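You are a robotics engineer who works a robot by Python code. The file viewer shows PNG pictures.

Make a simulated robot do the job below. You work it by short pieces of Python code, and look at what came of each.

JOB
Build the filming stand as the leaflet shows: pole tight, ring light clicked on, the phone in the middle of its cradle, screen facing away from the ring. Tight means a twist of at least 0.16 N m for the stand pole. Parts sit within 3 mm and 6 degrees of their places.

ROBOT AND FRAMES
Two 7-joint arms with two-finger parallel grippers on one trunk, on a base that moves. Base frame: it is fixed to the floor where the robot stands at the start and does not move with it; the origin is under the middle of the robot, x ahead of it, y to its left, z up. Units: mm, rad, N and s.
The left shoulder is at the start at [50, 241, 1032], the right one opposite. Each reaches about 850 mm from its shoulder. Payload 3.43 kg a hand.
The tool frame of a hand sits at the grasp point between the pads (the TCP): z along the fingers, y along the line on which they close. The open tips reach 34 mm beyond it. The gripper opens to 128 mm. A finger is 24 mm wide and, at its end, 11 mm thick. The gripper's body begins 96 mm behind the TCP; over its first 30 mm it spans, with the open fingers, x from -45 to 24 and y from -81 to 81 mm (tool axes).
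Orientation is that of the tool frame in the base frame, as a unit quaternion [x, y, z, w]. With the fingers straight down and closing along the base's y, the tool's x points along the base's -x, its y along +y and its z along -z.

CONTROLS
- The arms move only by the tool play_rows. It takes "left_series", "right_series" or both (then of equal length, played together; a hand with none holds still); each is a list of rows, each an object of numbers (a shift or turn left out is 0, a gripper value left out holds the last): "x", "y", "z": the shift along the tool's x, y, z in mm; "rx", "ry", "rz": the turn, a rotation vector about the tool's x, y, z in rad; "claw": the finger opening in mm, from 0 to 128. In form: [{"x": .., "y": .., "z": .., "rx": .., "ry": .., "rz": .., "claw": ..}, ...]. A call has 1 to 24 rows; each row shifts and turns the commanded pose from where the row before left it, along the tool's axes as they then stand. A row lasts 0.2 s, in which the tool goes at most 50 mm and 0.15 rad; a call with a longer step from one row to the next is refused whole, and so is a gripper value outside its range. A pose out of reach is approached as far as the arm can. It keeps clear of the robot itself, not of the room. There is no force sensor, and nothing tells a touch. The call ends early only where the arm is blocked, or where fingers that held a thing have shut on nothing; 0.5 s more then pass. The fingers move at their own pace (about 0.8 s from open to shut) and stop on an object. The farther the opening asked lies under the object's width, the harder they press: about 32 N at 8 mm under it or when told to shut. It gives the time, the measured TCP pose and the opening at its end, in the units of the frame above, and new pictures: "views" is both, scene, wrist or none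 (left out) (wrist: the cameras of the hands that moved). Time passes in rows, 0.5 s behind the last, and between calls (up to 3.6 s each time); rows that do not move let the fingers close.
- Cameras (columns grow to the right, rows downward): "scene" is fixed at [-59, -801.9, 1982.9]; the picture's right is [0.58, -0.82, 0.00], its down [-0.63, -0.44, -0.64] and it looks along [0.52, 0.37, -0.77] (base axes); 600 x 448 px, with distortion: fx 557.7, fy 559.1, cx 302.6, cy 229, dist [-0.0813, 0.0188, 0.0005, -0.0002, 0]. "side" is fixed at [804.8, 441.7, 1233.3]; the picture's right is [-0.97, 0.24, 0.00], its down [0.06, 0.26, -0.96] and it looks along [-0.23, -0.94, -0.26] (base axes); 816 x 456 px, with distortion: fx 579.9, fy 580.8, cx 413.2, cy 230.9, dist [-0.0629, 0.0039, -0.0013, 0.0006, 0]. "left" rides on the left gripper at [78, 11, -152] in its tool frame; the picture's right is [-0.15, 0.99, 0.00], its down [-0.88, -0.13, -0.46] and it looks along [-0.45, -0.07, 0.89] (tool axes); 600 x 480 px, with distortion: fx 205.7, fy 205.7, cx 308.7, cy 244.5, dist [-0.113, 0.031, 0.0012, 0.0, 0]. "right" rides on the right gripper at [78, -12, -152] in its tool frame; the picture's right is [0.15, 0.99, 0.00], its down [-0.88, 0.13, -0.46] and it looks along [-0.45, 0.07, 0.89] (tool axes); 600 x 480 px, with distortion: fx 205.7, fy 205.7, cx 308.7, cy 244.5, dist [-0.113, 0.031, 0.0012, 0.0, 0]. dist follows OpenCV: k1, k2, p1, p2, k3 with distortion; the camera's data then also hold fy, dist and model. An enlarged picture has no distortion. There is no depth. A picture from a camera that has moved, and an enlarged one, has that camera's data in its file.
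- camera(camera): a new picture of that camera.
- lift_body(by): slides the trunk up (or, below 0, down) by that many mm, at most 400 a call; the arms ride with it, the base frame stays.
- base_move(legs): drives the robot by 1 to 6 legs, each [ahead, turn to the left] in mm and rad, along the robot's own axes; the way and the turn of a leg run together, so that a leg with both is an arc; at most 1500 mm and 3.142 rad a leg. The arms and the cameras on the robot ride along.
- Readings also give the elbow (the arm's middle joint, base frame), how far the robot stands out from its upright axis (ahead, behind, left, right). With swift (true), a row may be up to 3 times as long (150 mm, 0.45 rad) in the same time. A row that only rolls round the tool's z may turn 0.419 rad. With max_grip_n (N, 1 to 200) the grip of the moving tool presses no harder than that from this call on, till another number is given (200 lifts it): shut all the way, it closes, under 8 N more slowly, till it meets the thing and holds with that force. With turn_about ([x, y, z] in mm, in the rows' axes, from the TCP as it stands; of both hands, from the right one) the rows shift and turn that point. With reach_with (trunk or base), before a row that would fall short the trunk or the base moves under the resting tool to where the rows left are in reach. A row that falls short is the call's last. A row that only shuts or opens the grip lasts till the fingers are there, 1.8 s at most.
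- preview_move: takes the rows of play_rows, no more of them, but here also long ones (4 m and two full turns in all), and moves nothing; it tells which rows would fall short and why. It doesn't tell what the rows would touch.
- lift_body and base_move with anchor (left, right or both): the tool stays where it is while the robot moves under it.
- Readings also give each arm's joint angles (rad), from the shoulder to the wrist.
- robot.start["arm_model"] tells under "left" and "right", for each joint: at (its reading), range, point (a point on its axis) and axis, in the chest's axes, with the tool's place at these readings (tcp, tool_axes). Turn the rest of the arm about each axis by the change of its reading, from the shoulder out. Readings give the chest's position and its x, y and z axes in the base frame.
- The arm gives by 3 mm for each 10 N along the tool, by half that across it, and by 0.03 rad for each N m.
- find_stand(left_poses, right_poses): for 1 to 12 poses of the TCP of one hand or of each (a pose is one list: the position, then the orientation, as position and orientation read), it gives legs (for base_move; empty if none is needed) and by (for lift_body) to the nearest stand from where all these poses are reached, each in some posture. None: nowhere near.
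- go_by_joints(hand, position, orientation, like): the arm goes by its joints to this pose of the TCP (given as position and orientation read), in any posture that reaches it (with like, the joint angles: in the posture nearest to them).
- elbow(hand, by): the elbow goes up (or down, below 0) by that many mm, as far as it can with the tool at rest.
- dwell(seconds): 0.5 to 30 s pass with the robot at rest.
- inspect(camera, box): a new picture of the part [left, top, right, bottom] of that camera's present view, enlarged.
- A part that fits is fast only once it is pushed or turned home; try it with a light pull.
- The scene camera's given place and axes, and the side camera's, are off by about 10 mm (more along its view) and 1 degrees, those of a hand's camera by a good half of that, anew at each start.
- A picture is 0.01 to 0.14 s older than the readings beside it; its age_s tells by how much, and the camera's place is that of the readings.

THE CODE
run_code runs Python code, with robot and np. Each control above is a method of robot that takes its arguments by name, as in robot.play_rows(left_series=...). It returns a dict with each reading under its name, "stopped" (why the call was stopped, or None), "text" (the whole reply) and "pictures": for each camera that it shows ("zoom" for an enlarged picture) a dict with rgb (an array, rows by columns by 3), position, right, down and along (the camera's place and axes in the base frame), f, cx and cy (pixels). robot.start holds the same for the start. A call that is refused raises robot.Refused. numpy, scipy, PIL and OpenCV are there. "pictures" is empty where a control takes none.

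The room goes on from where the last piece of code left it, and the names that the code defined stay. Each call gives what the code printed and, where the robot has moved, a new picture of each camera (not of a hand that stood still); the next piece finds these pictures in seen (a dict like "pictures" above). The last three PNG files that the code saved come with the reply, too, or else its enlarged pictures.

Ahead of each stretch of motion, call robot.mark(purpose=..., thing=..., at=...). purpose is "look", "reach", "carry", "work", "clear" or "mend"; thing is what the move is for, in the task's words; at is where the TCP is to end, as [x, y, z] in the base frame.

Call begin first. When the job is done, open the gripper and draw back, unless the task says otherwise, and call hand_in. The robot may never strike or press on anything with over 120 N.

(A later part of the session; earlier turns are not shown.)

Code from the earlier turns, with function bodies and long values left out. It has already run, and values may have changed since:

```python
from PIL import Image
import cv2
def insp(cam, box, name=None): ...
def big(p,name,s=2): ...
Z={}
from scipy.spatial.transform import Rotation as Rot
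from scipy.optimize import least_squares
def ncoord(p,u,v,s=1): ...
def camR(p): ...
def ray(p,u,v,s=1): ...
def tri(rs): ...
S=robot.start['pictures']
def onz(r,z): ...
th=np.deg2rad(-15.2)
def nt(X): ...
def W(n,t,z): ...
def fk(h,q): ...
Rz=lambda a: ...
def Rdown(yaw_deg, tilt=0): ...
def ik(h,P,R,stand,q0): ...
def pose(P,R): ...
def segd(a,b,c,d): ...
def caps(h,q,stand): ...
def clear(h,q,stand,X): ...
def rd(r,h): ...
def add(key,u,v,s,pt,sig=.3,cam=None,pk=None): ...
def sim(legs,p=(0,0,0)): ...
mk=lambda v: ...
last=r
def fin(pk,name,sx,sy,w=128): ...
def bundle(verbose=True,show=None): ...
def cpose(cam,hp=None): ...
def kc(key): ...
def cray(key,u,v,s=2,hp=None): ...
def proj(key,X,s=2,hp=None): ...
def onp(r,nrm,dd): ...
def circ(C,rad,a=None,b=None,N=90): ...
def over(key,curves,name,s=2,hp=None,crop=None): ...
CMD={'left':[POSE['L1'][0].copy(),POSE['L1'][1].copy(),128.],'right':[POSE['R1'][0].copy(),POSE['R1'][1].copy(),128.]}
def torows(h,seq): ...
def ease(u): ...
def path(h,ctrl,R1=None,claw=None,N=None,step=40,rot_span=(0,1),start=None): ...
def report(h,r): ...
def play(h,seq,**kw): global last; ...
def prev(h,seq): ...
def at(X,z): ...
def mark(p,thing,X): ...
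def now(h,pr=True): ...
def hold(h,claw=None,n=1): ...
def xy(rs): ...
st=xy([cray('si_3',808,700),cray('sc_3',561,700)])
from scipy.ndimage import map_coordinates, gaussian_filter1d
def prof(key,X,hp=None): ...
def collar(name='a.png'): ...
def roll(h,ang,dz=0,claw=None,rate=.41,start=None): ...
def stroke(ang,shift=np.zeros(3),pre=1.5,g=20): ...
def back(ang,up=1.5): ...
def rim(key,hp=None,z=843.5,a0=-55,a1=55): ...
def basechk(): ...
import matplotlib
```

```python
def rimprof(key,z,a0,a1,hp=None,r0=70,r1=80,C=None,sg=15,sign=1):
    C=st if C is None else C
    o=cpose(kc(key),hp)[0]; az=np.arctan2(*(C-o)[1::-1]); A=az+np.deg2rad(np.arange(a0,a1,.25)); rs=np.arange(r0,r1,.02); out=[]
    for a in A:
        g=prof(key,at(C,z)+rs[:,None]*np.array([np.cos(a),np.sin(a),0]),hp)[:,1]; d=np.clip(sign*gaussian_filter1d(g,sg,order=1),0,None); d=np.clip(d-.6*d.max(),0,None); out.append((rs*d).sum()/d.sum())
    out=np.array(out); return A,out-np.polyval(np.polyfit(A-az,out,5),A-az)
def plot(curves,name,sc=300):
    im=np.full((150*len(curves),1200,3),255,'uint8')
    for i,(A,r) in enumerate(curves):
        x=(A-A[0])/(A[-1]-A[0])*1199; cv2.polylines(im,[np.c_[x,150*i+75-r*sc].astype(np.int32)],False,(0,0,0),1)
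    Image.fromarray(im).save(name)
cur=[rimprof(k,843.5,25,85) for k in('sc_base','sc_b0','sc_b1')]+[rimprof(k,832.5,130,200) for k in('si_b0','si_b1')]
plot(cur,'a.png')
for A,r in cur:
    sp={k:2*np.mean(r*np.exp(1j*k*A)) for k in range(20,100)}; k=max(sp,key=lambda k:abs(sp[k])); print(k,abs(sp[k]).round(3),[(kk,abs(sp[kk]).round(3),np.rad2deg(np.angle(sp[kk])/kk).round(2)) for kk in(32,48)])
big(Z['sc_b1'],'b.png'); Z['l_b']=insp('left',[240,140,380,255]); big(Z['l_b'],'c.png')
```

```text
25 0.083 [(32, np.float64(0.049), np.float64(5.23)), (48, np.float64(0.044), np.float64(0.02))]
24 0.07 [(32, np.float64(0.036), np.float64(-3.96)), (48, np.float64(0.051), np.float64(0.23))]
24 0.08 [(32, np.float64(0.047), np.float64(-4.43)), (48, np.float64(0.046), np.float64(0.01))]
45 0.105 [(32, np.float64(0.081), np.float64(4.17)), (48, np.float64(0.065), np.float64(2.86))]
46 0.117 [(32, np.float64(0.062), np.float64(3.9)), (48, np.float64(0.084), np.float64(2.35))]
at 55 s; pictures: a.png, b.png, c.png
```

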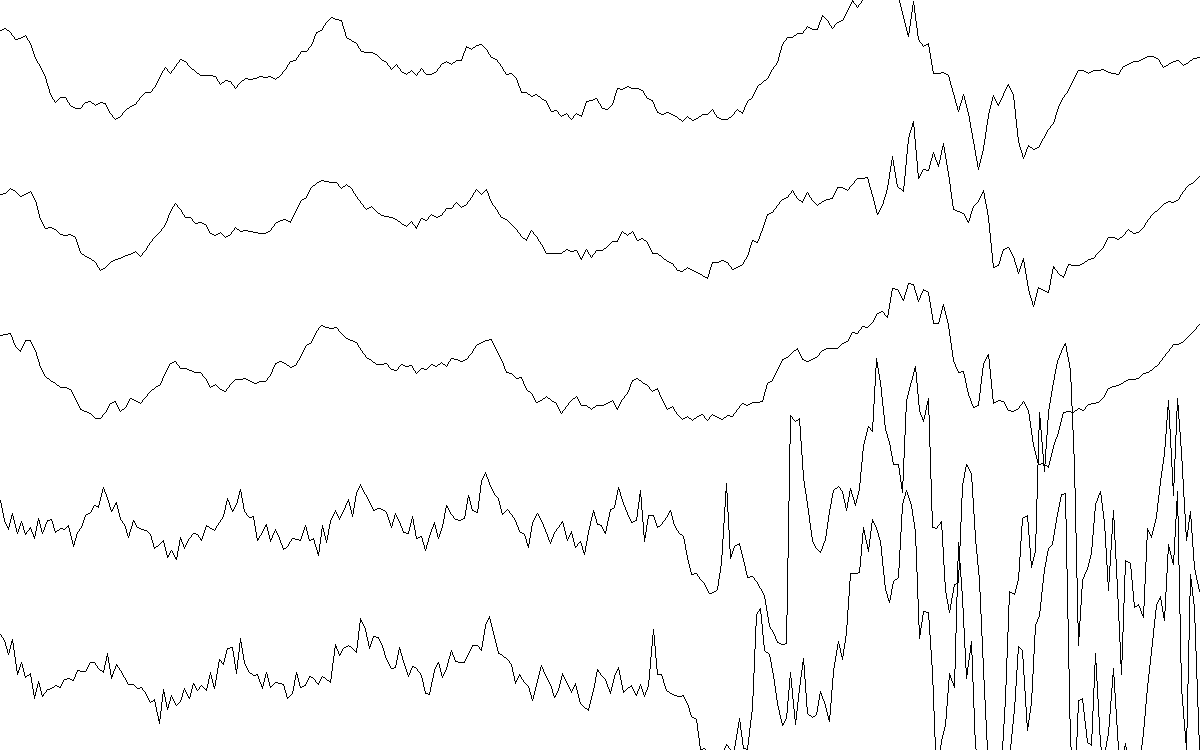

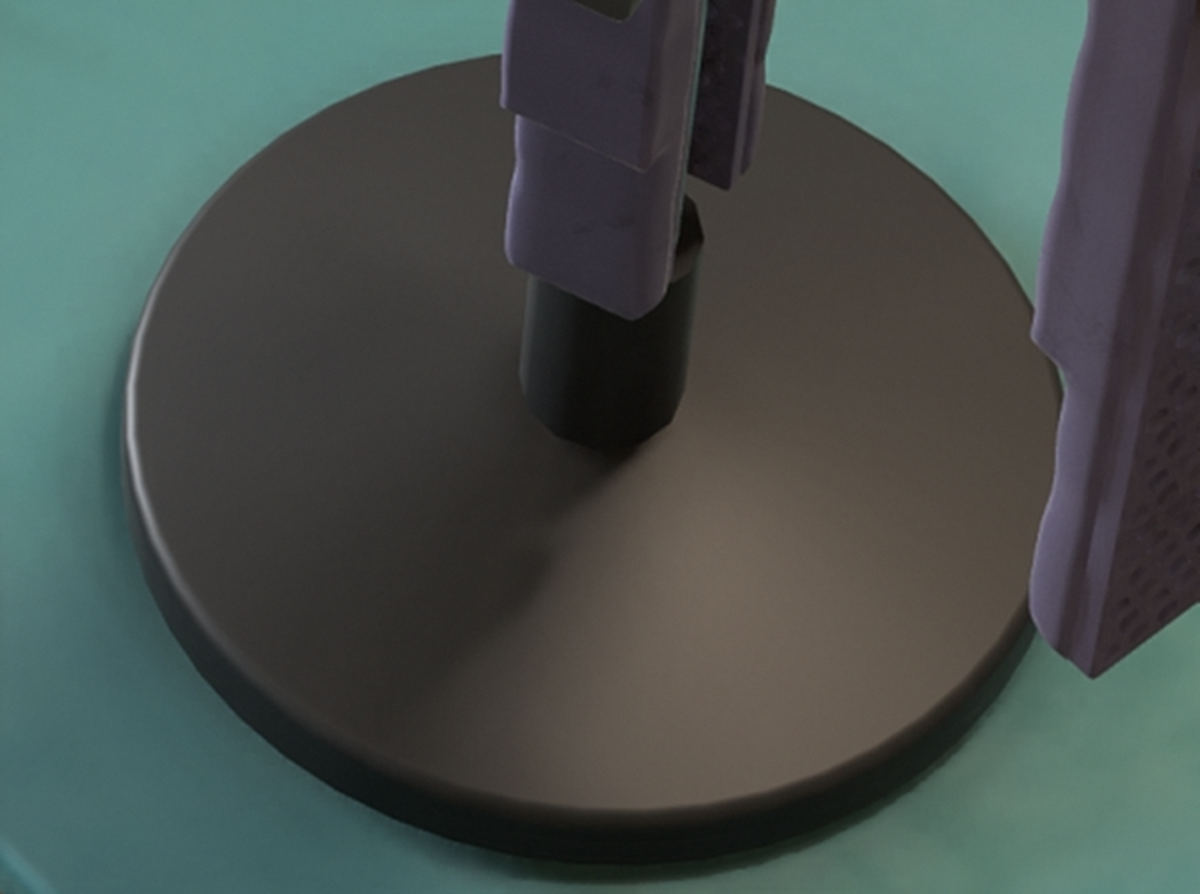

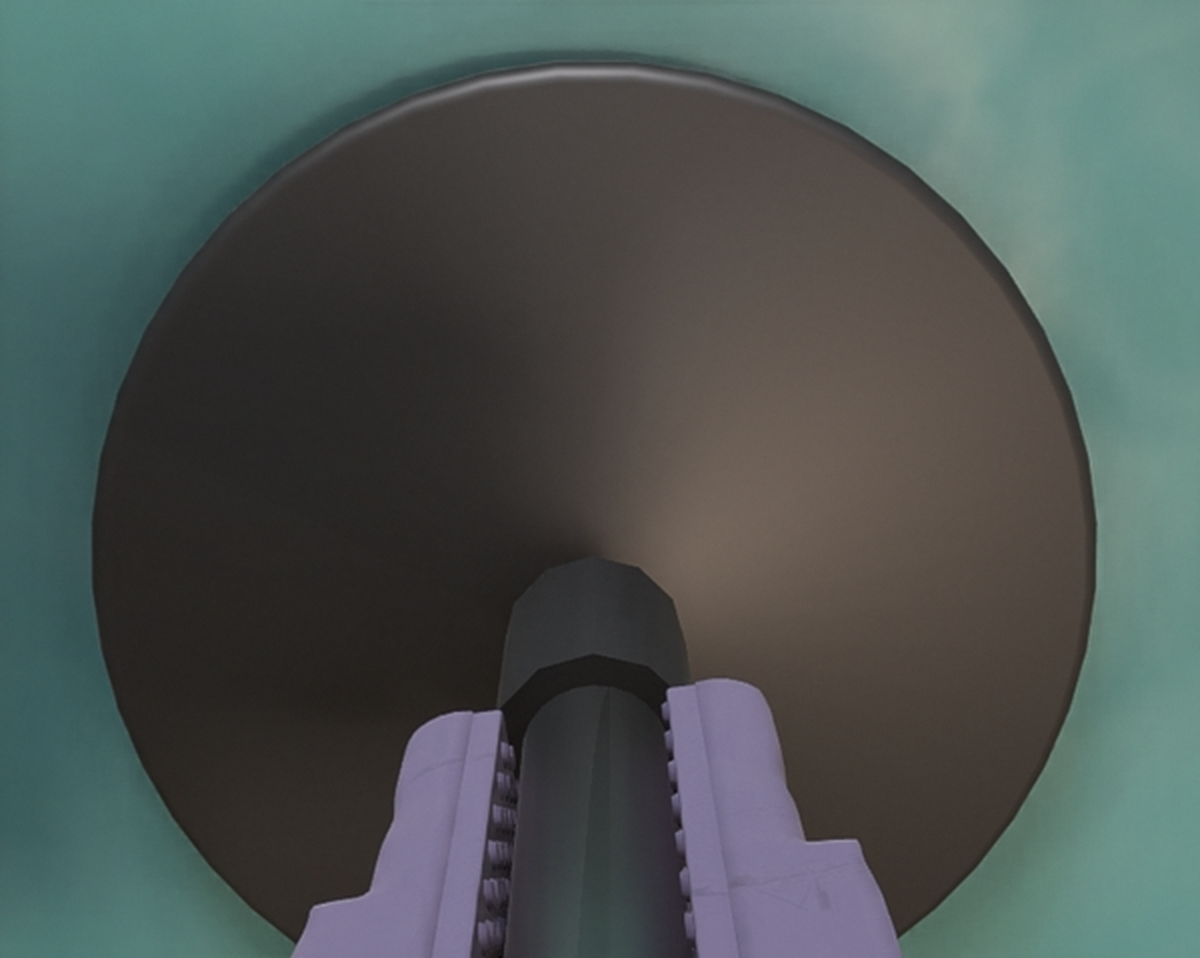

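```python
def twist(ang,g,N=3):
    Z['l_pre']=insp('left',[285,195,335,245]); collar(); a=Z['si_c']['rgb'].copy(); Z['sc_b2']=insp('scene',[318,252,386,308])
    P,R,_=CMD['left']; mark('work','stand pole',P)
    play('left',[(P,R,0)]+[(P,R@Rz(ang*(i+1)/N),None) for i in range(N)],max_grip_n=g); now('left')
    Z['l_post']=insp('left',[285,195,335,245]); collar()
    im=np.hstack([Z['l_pre']['rgb'],Z['l_post']['rgb']]).astype(float); Image.fromarray((255*(im/255)**.55).astype('uint8')).save('c.png')
    im=np.hstack([a[100:440,300:520],Z['si_c']['rgb'][100:440,300:520]]).astype(float); big({'rgb':(255*(im/255)**.6).astype('uint8')},'a.png',3)
    Z['sc_b1']=insp('scene',[318,252,386,308]); plot([rimprof(k,843.5,20,62) for k in('sc_base','sc_b2','sc_b1')],'b.png')
twist(.3,200)
```

```text
collar bottom z 854.15
left t 56.3 cmd [ 769.79 -250.13  935.02] meas-cmd [ 0.48 -0.9  -0.12] rot mrad [ -1.91  -4.04 -14.42] w 17.1 q [1.813, 0.002, -1.822, 1.475, 1.841, -1.346, -0.113] stopped None
["left joints allow a turn about the tool's z of: [2.793, -3.316]"]
by cam: meas-cmd [ 0.79 -0.84  0.93] [ -0.71  -5.84 -15.  ]
collar bottom z 854.1
at 56 s; pictures: scene, left, side, c.png, a.png, b.png
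```

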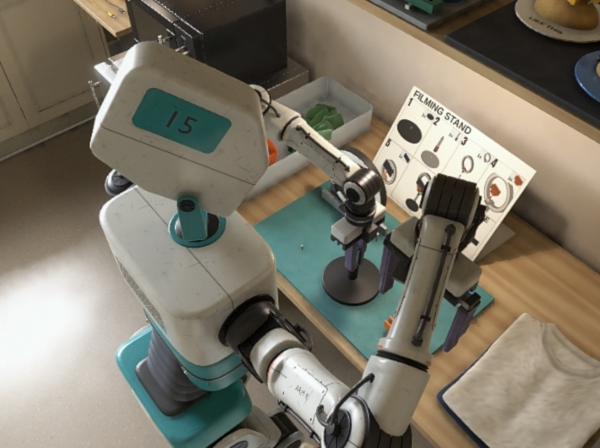

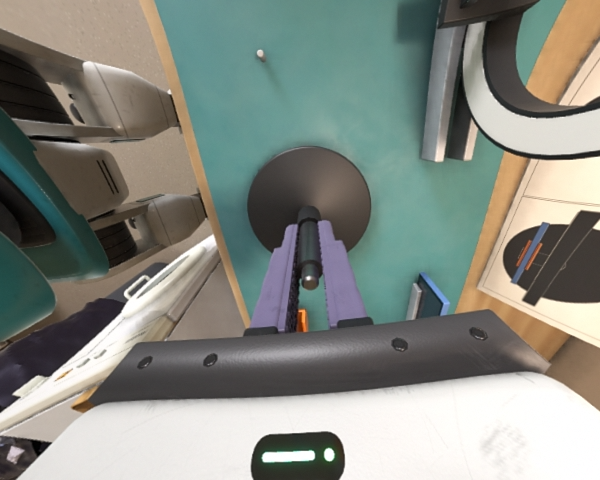

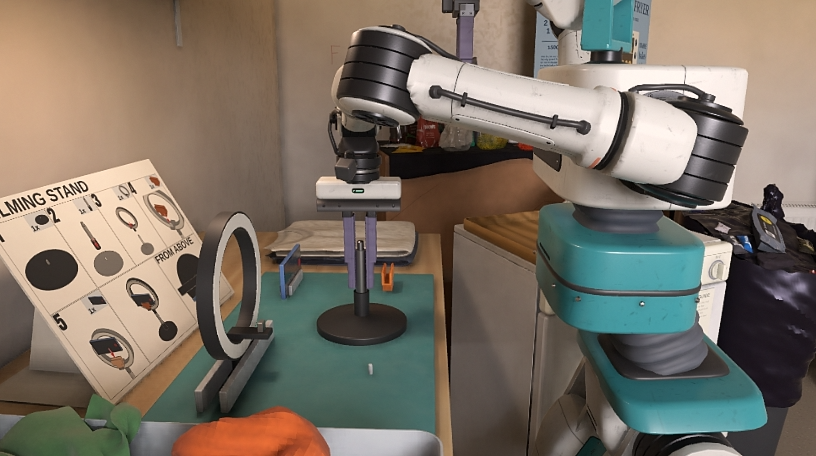

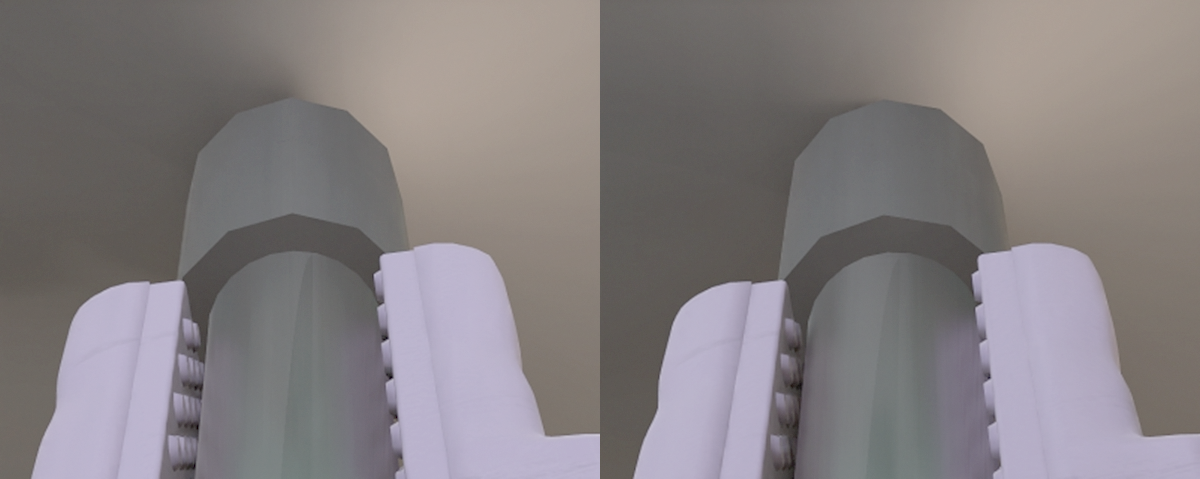

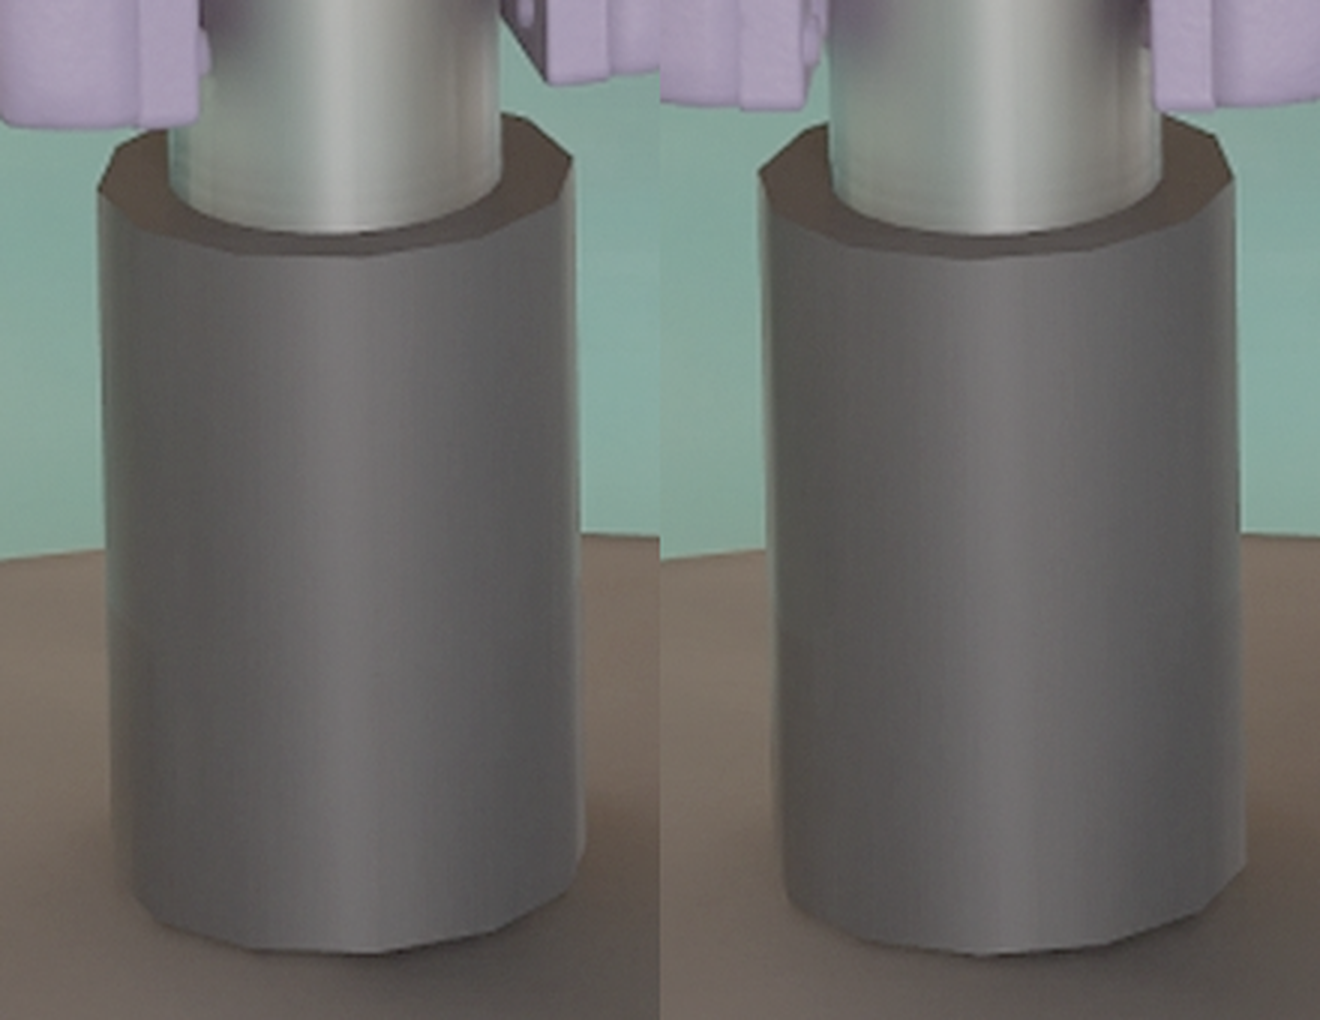

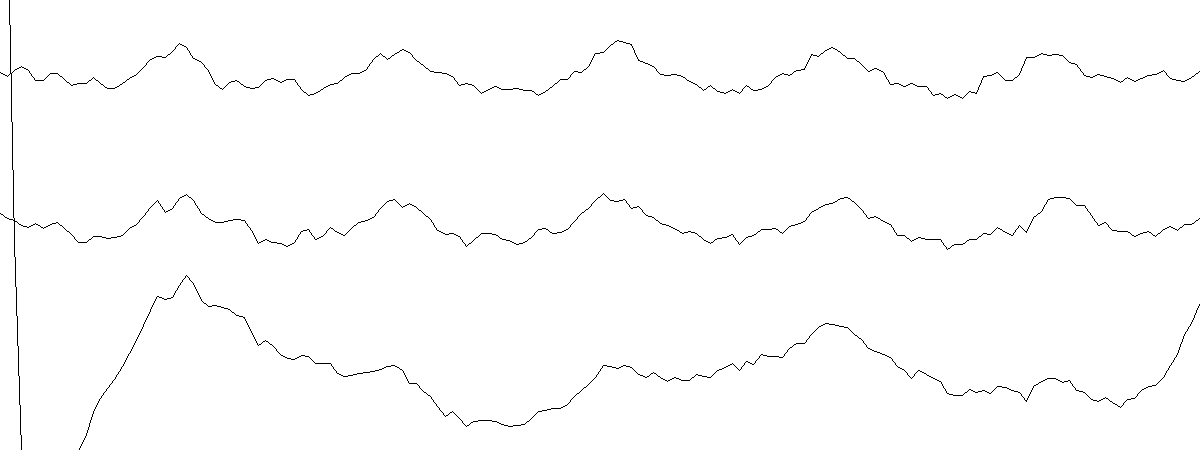

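```python
def ringfit(keys,C0,yaw0=0,hps=None,rr=(97.5,80.5),pr=True):
    # edges of the white diffuser on the front face
    x=np.array([*nt(C0),yaw0,0,rr[0],rr[1]],float); hps=hps or [None]*len(keys)
    def pts(x,A,r):
        R=Rz(th+x[3]/1000)@Rot.from_rotvec([0,x[4]/1000,0]).as_matrix()
        return W(*x[:3])+np.c_[0*A*r,r*np.cos(A),r*np.sin(A)]@R.T
    for it in range(3):
        ob=[]
        for key,hp in zip(keys,hps):
            H,Wd=Z[key]['rgb'].shape[:2]
            for j,sg in((5,-1),(6,1)):
                for a in np.linspace(0,2*np.pi,120,endpoint=False):
                    uv=proj(key,pts(x,np.array([a,a+.01]),x[j]),1,hp); o2=proj(key,pts(x,np.array([a]),x[j]+1),1,hp)[0]
                    tg=uv[1]-uv[0]; nr=np.array([-tg[1],tg[0]])/np.linalg.norm(tg); nr*=np.sign(nr@(o2-uv[0]))
                    if not(6<uv[0,0]<Wd-6 and 6<uv[0,1]<H-6): continue
                    ss=np.arange(-5,5.01,.1); q=uv[0]+ss[:,None]*nr
                    g=map_coordinates(Z[key]['rgb'].astype(float).mean(2),[q[:,1],q[:,0]],order=1); d=sg*gaussian_filter1d(g,5,order=1)
                    if d.max()>2.5 and 5<d.argmax()<95: ob.append((key,hp,j,a,q[d.argmax()],nr))
        f=lambda x:np.array([(proj(k,pts(x,np.array([a]),x[j]),1,hp)[0]-q)@nr for k,hp,j,a,q,nr in ob])
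        s=least_squares(f,x,loss='soft_l1',f_scale=.4); x=s.x
    if pr: print('ring front face centre, yaw, lean (mrad), radii',x,len(ob),np.median(abs(s.fun)).round(2))
    return x
rx=ringfit(['sc_ring','si_ring'],W(915.3,-90.7,960.3))
ring=W(rx[0]+9.7,rx[1],0)
Pn=CMD['left'][0]
seq=path('left',[at(Pn,1150),at(Pn,1180),at(ring,1190),at(ring,1170),at(ring,1050)],Rdown(-90),step=45)
print(np.array([nt(s[0]) for s in seq]))
prev('left',seq+[(at(ring,1200),Rdown(-90),None),(at(st,1230),Rdown(-90),None),(at(st,1175),Rdown(-90),None)])
```

```text
ring front face centre, yaw, lean (mrad), radii [914.99 -90.2  959.8    2.25   2.07  97.18  78.45] 456 0.3
[[ 769.8  -250.12  955.75]
 [ 769.95 -249.96  982.82]
 [ 770.66 -249.22 1015.14]
 [ 773.   -246.81 1051.53]
 [ 779.31 -240.29 1090.13]
 [ 793.56 -225.59 1126.33]
 [ 817.13 -201.25 1152.13]
 [ 845.52 -171.93 1164.78]
 [ 874.53 -141.99 1166.1 ]
 [ 900.88 -114.78 1155.07]
 [ 918.06  -97.05 1128.94]
 [ 923.61  -91.31 1097.75]
 [ 924.62  -90.27 1070.74]
 [ 924.69  -90.2  1050.  ]]
every row is in reach
at 56 s; pictures: scene, side
```

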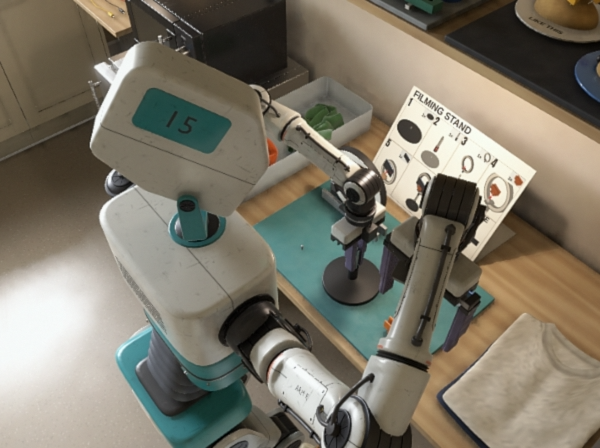

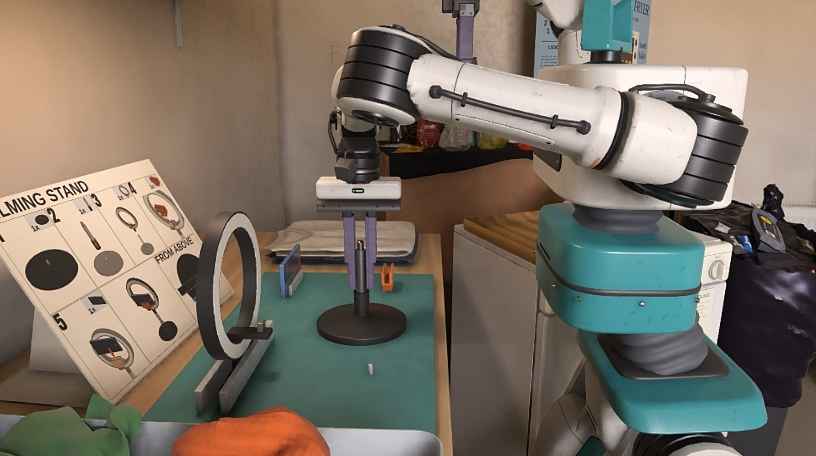

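```python
seq=path('left',[at(Pn,1120),at(Pn,1160),at(ring,1170),at(ring,1160),at(ring,1050)],Rdown(-90),step=45)
mark('clear','stand pole',Pn)
play('left',hold('left',55))
mark('reach','ring light',seq[-1][0])
play('left',seq); hp=now('left')
Z['si_5']=insp('side',[190,170,280,270]); big(Z['si_5'],'a.png')
Z['sc_5']=insp('scene',[325,110,395,185]); big(Z['sc_5'],'b.png')
Z['l5']=insp('left',[240,150,390,330]); big(Z['l5'],'c.png')
```

```text
left t 57.0 cmd [ 769.79 -250.13  935.02] meas-cmd [ 1.49 -0.42 -3.02] rot mrad [ 2.47 -3.15 -2.86] w 55.2 q [1.808, 0.003, -1.826, 1.477, 1.838, -1.344, -0.126] stopped None
["left joints allow a turn about the tool's z of: [2.793, -3.316]"]
left t 60.2 cmd [ 924.69  -90.2  1050.  ] meas-cmd [ 1.48  1.42 -4.  ] rot mrad [ 0.84 -4.39 -1.5 ] w 55.2 q [1.881, 0.22, -1.747, 0.991, 1.887, -1.648, -0.808] stopped None
["left joints allow a turn about the tool's z of: [2.094, -4.014]"]
by cam: meas-cmd [ 2.82  0.43 -3.68] [-0.03 -5.36 -3.79]
at 60 s; pictures: scene, left, side, a.png, b.png, c.png
```

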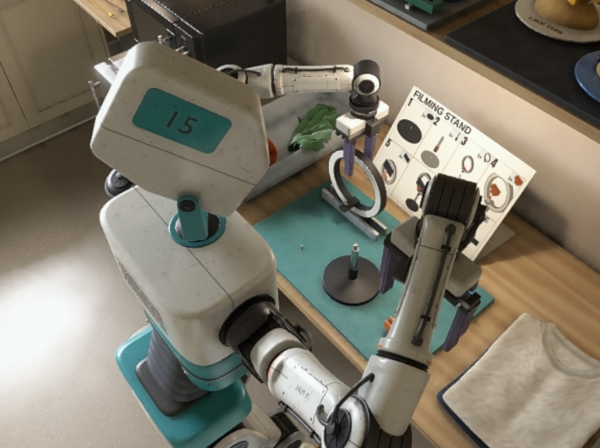

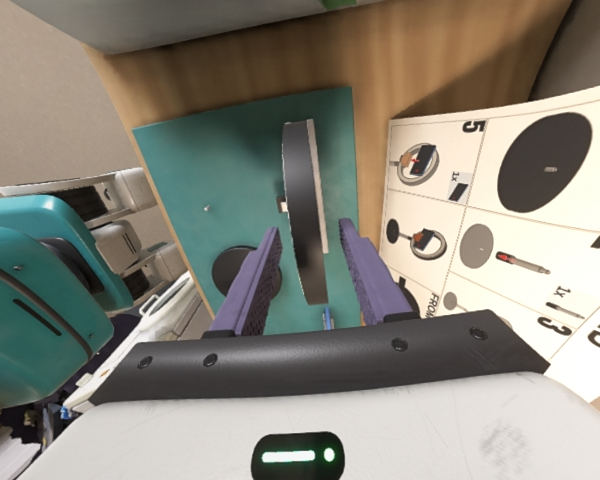

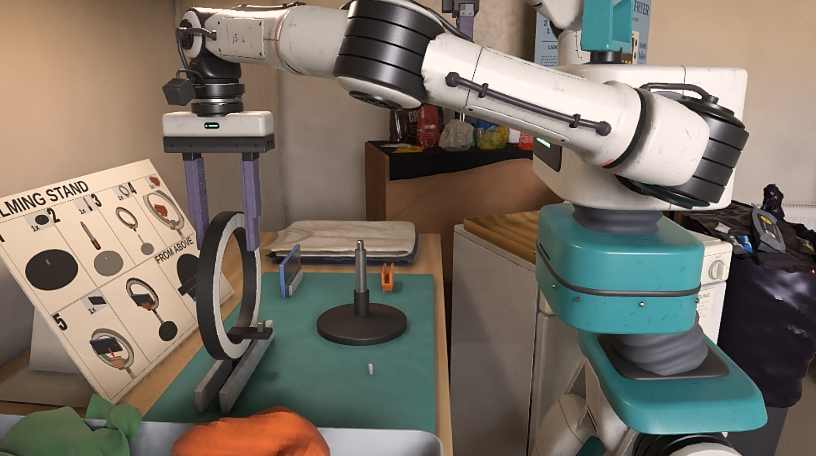

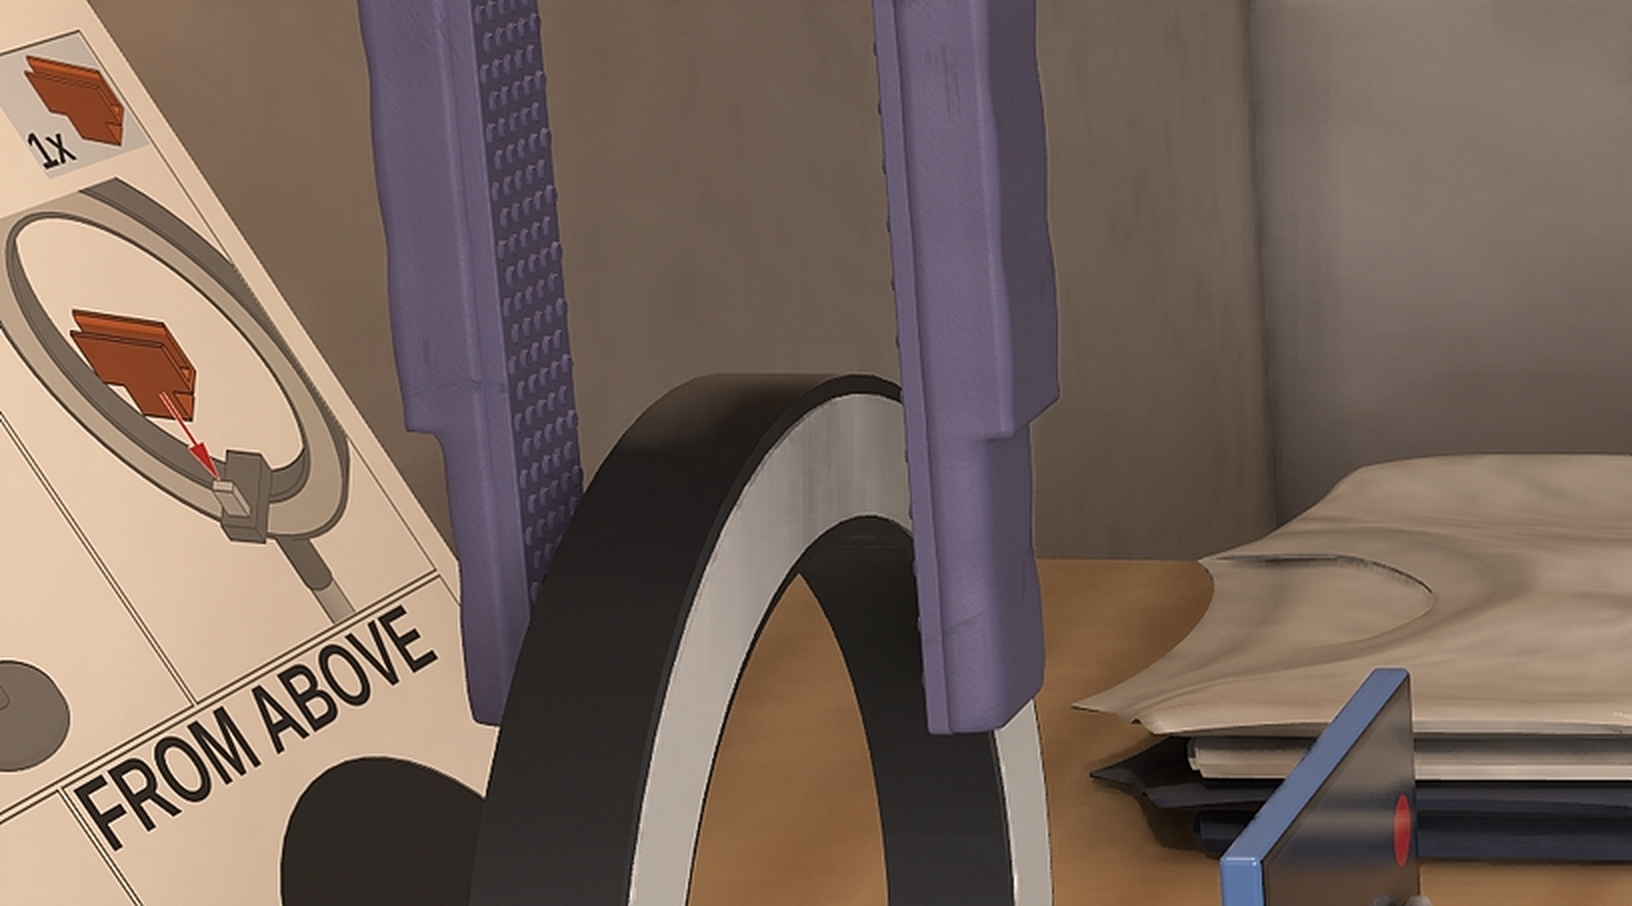

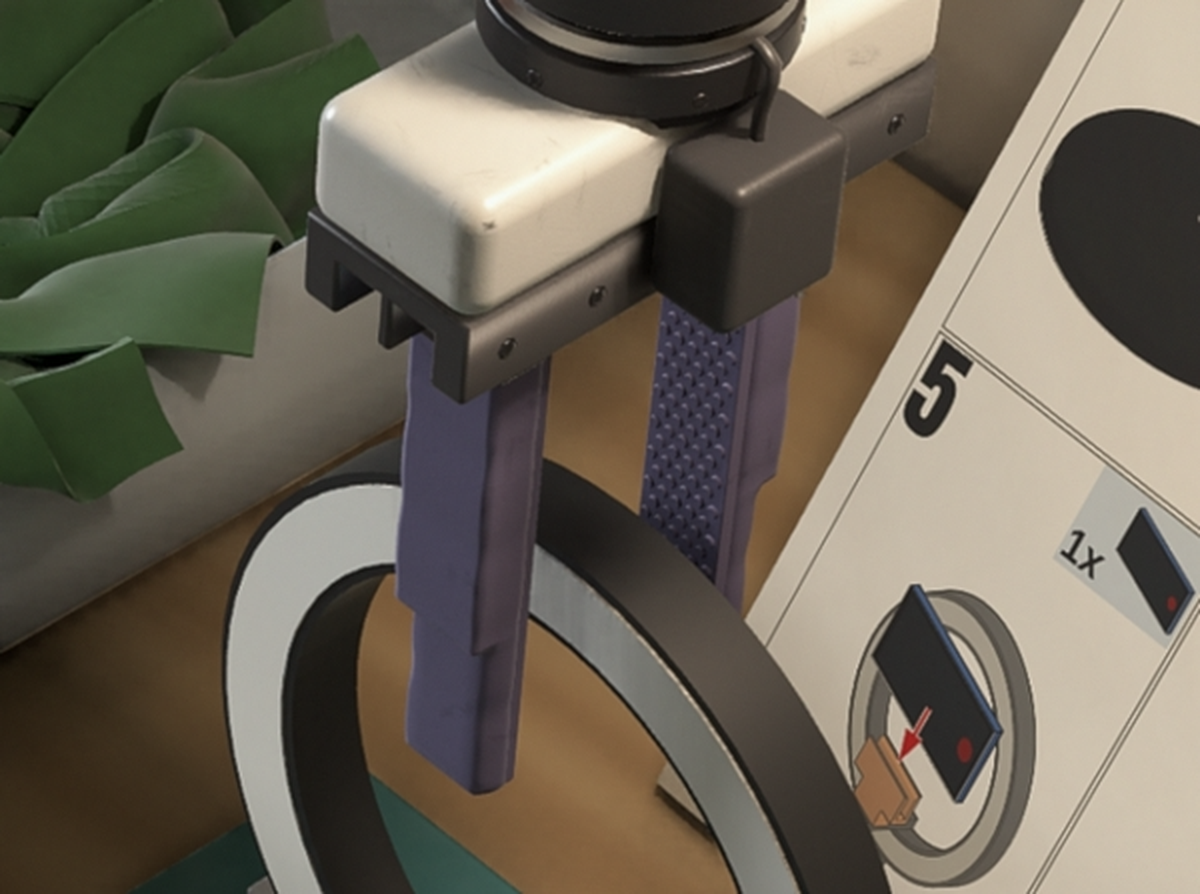

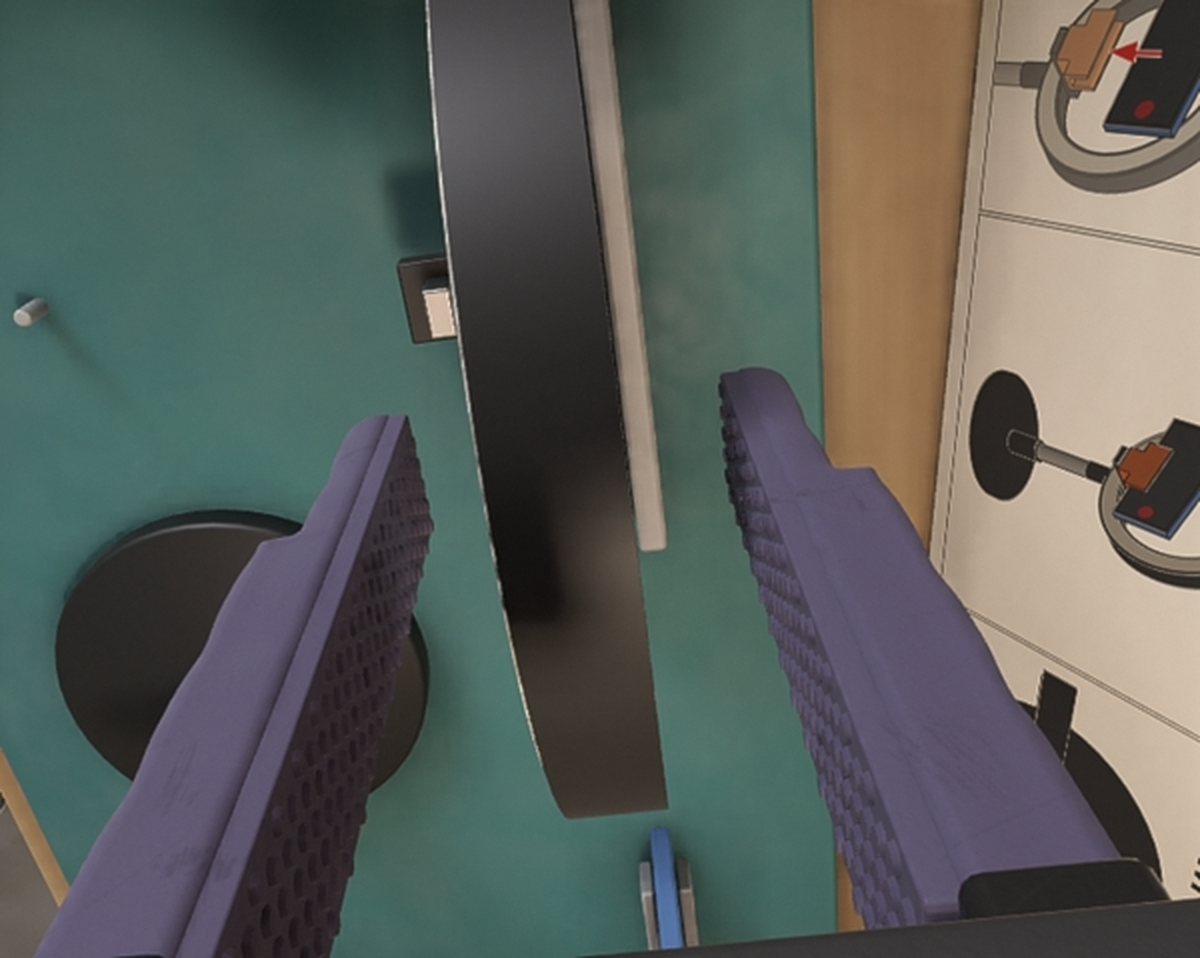

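```python
for u,v in[(499,580),(502,580),(638,565)]:
    X=onz(cray('l5',u,v,2,hp),1059.8); print(nt(X),hp[1].T@(X-hp[0]))
print(nt(hp[0]))
for key,u,v,sx in[('si_5',928,733,1),('sc_5',513,779,-1)]:
    print(proj(key,hp[0]+hp[1]@[11.6*sx,-28.3,34.1]),u,v)
Z['si_pt']=insp('side',[335,225,385,265]); big(Z['si_pt'],'a.png')
Z['sc_pt']=insp('scene',[335,232,375,262]); big(Z['sc_pt'],'b.png')
print(proj('si_pt',at(st,979.1)),proj('sc_pt',at(st,979.1)))
```

```text
[ 917.38  -86.76 1059.8 ] [  2.97 -10.13 -13.5 ]
[ 917.8   -86.81 1059.8 ] [  2.91  -9.7  -13.5 ]
[ 937.36  -86.92 1059.8 ] [  2.73   9.86 -13.5 ]
[ 927.51  -89.76 1046.32]
[[916.43 731.3 ]] 928 733
[[520.63 774.62]] 513 779
[[821.32 352.59]] [[628.54 377.27]]
at 60 s; pictures: a.png, b.png
```

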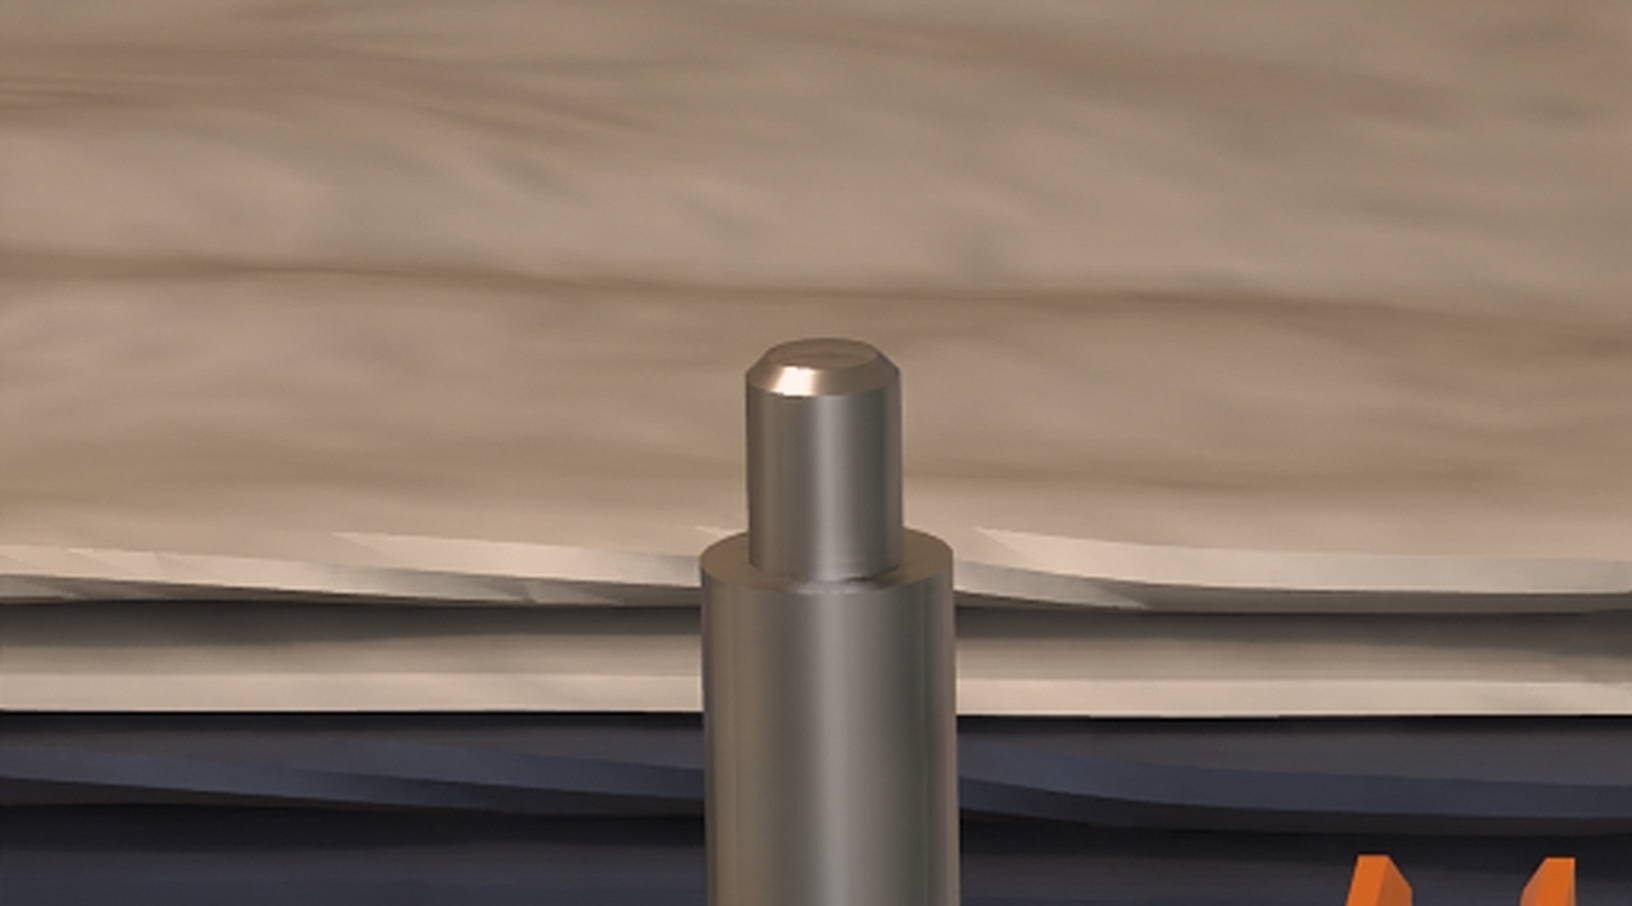

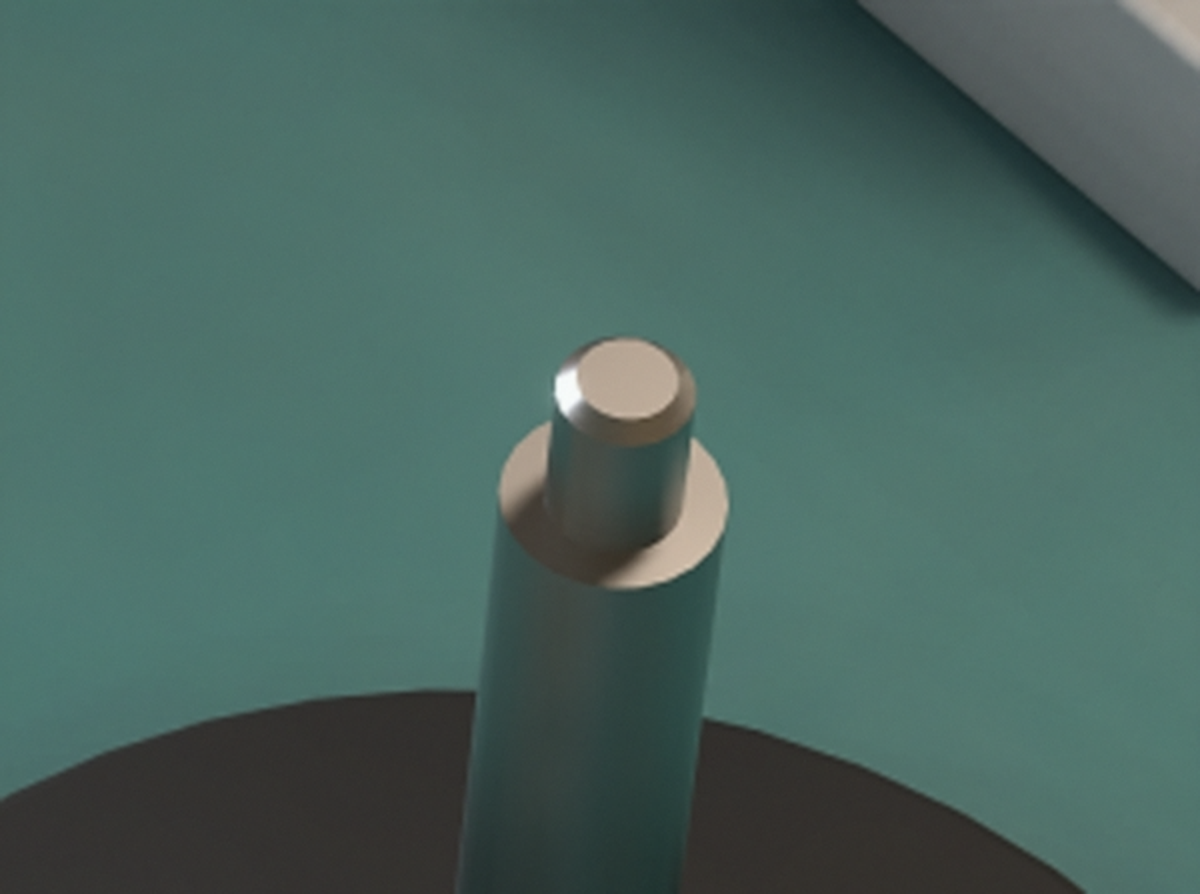

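```python
tip=tri([cray('si_pt',823,353),cray('sc_pt',628,378)])[0]; print(nt(tip))
r=play('left',hold('left',0)); assert 16<r['left_width']<22
Z['l6a']=insp('left',[240,150,390,330])
Pn=CMD['left'][0]; tg=tip+W(-.5,0,0)
seq=path('left',[at(Pn,1200),at(Pn,1250),at(tg,1250),at(tg,1205)],step=30); print(np.array([nt(s[0]) for s in seq]))
mark('carry','ring light',seq[-1][0])
play('left',seq); hp=now('left')
Z['si_6']=insp('side',[330,205,400,260]); big(Z['si_6'],'a.png')
Z['sc_6']=insp('scene',[322,208,392,262]); big(Z['sc_6'],'b.png')
Z['l6']=insp('left',[240,150,390,330]); big(Z['l6'],'c.png')
```

```text
[ 770.3  -250.71  979.08]
left t 61.4 cmd [ 924.69  -90.2  1050.  ] meas-cmd [ 2.62  2.56 -3.3 ] rot mrad [ 0.84 -4.39 -1.5 ] w 19.7 q [1.883, 0.22, -1.745, 0.991, 1.887, -1.648, -0.808] stopped None
["left joints allow a turn about the tool's z of: [2.094, -4.014]"]
[[ 924.69  -90.2  1063.49]
 [ 924.6   -90.29 1080.73]
 [ 924.22  -90.69 1101.18]
 [ 923.06  -91.88 1124.25]
 [ 920.22  -94.83 1149.18]
 [ 914.13 -101.14 1174.54]
 [ 903.16 -112.51 1197.47]
 [ 887.5  -128.74 1214.71]
 [ 869.27 -147.64 1225.62]
 [ 850.31 -167.28 1231.53]
 [ 831.71 -186.55 1233.76]
 [ 814.17 -204.73 1233.13]
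 [ 798.25 -221.22 1230.09]
 [ 784.57 -235.41 1224.71]
 [ 774.11 -246.24 1216.48]
 [ 769.8  -250.71 1205.  ]]
left t 63.4 cmd [ 769.8  -250.71 1205.  ] meas-cmd [143.67 151.13 -37.7 ] rot mrad [15.98  2.15 -1.5 ] w 19.7 q [2.049, 0.056, -1.681, 0.668, 1.943, -1.906, -0.918] stopped stopped in row 8 (left hand): the arm was blocked; the commanded pose is now the measured one
["left joints allow a turn about the tool's z of: [2.094, -4.014]", 'stopped in row 8 (left hand): the arm was blocked; the commanded pose is now the measured one']
Traceback (most recent call last):
  File "code35", line 8, in <module>
    play('left',seq); hp=now('left')
    ~~~~^^^^^^^^^^^^
  File "code17", line 36, in play
    if r['stopped']: raise RuntimeError(r['stopped'])
                     ^^^^^^^^^^^^^^^^^^^^^^^^^^^^^^^^
RuntimeError: stopped in row 8 (left hand): the arm was blocked; the commanded pose is now the measured one
at 63 s; pictures: scene, left, side, 133_zoom.png
```

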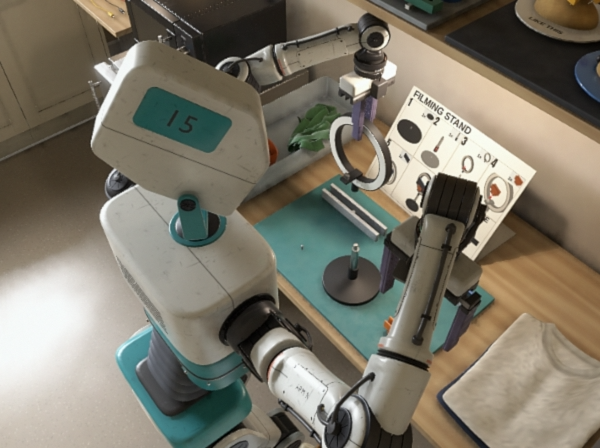

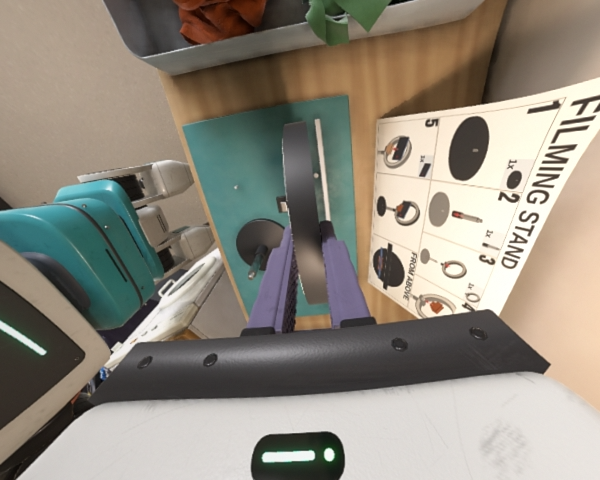

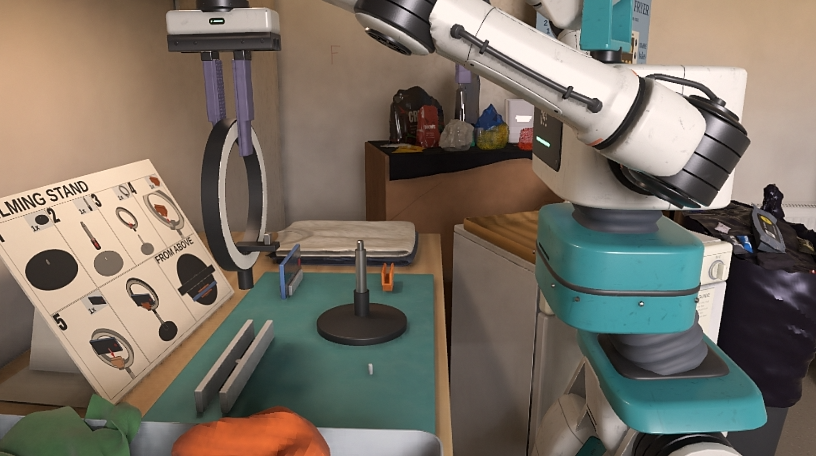

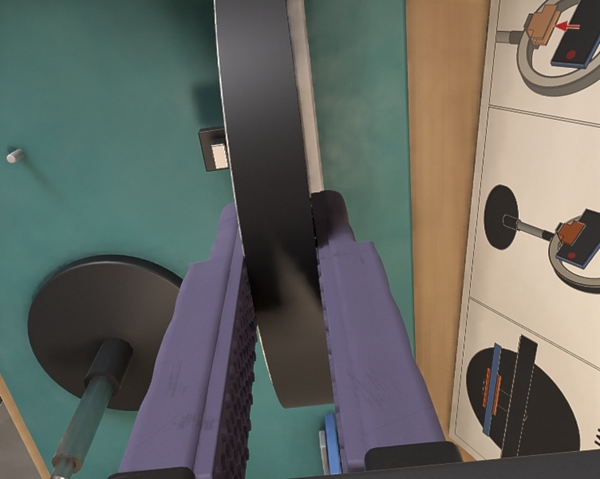

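```python
print(last['text'])
P,R=rd(last,'left'); CMD['left']=[P,R,0.]; hp=now('left')
Z['sc_7']=insp('scene',[300,0,460,110]); big(Z['sc_7'],'a.png')
a=S['scene']['rgb'][:170,320:]; b=seen['scene']['rgb'][:170,320:]
big({'rgb':np.vstack([a,b])},'b.png',3)
Z['si_7']=insp('side',[0,0,330,180]); big(Z['si_7'],'c.png',1.5)
```

```text
t: 63.4
left_position: [855.4, -335.6, 1167.3]
left_orientation: [0.794, 0.608, -0.004, -0.007]
left_width: 19.7
left_joint angles: [2.049, 0.056, -1.681, 0.668, 1.943, -1.906, -0.918]
left_elbow: [673.2, -125.1, 1303.3]
right_position: [432.8, -687.7, 1254.7]
right_orientation: [0.135, 0.991, 0.0, 0.001]
right_width: 127.9
right_joint angles: [0.321, 2.217, 0.407, 1.836, 2.461, -2.002, 0.504]
right_elbow: [171.6, -738.6, 1350.9]
left joints allow a turn about the tool's z of: [2.094, -4.014]
trunk travel left (down, up): [-332.0, 69.0]
robot x, y, heading: [291.1, -272.4, -0.269]
stands out: [628.0, 280.0, 305.0, 557.0]
chest position: [294.1, -269.6, 1162.1]
chest axes: [[0.964, -0.2658, -0.0007], [0.2658, 0.964, -0.0007], [0.0008, 0.0005, 1.0]]
stopped in row 8 (left hand): the arm was blocked; the commanded pose is now the measured one
by cam: meas-cmd [ 0.48 -2.77  0.64] [0.67 3.83 0.35]
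at 63 s; pictures: a.png, b.png, c.png
```

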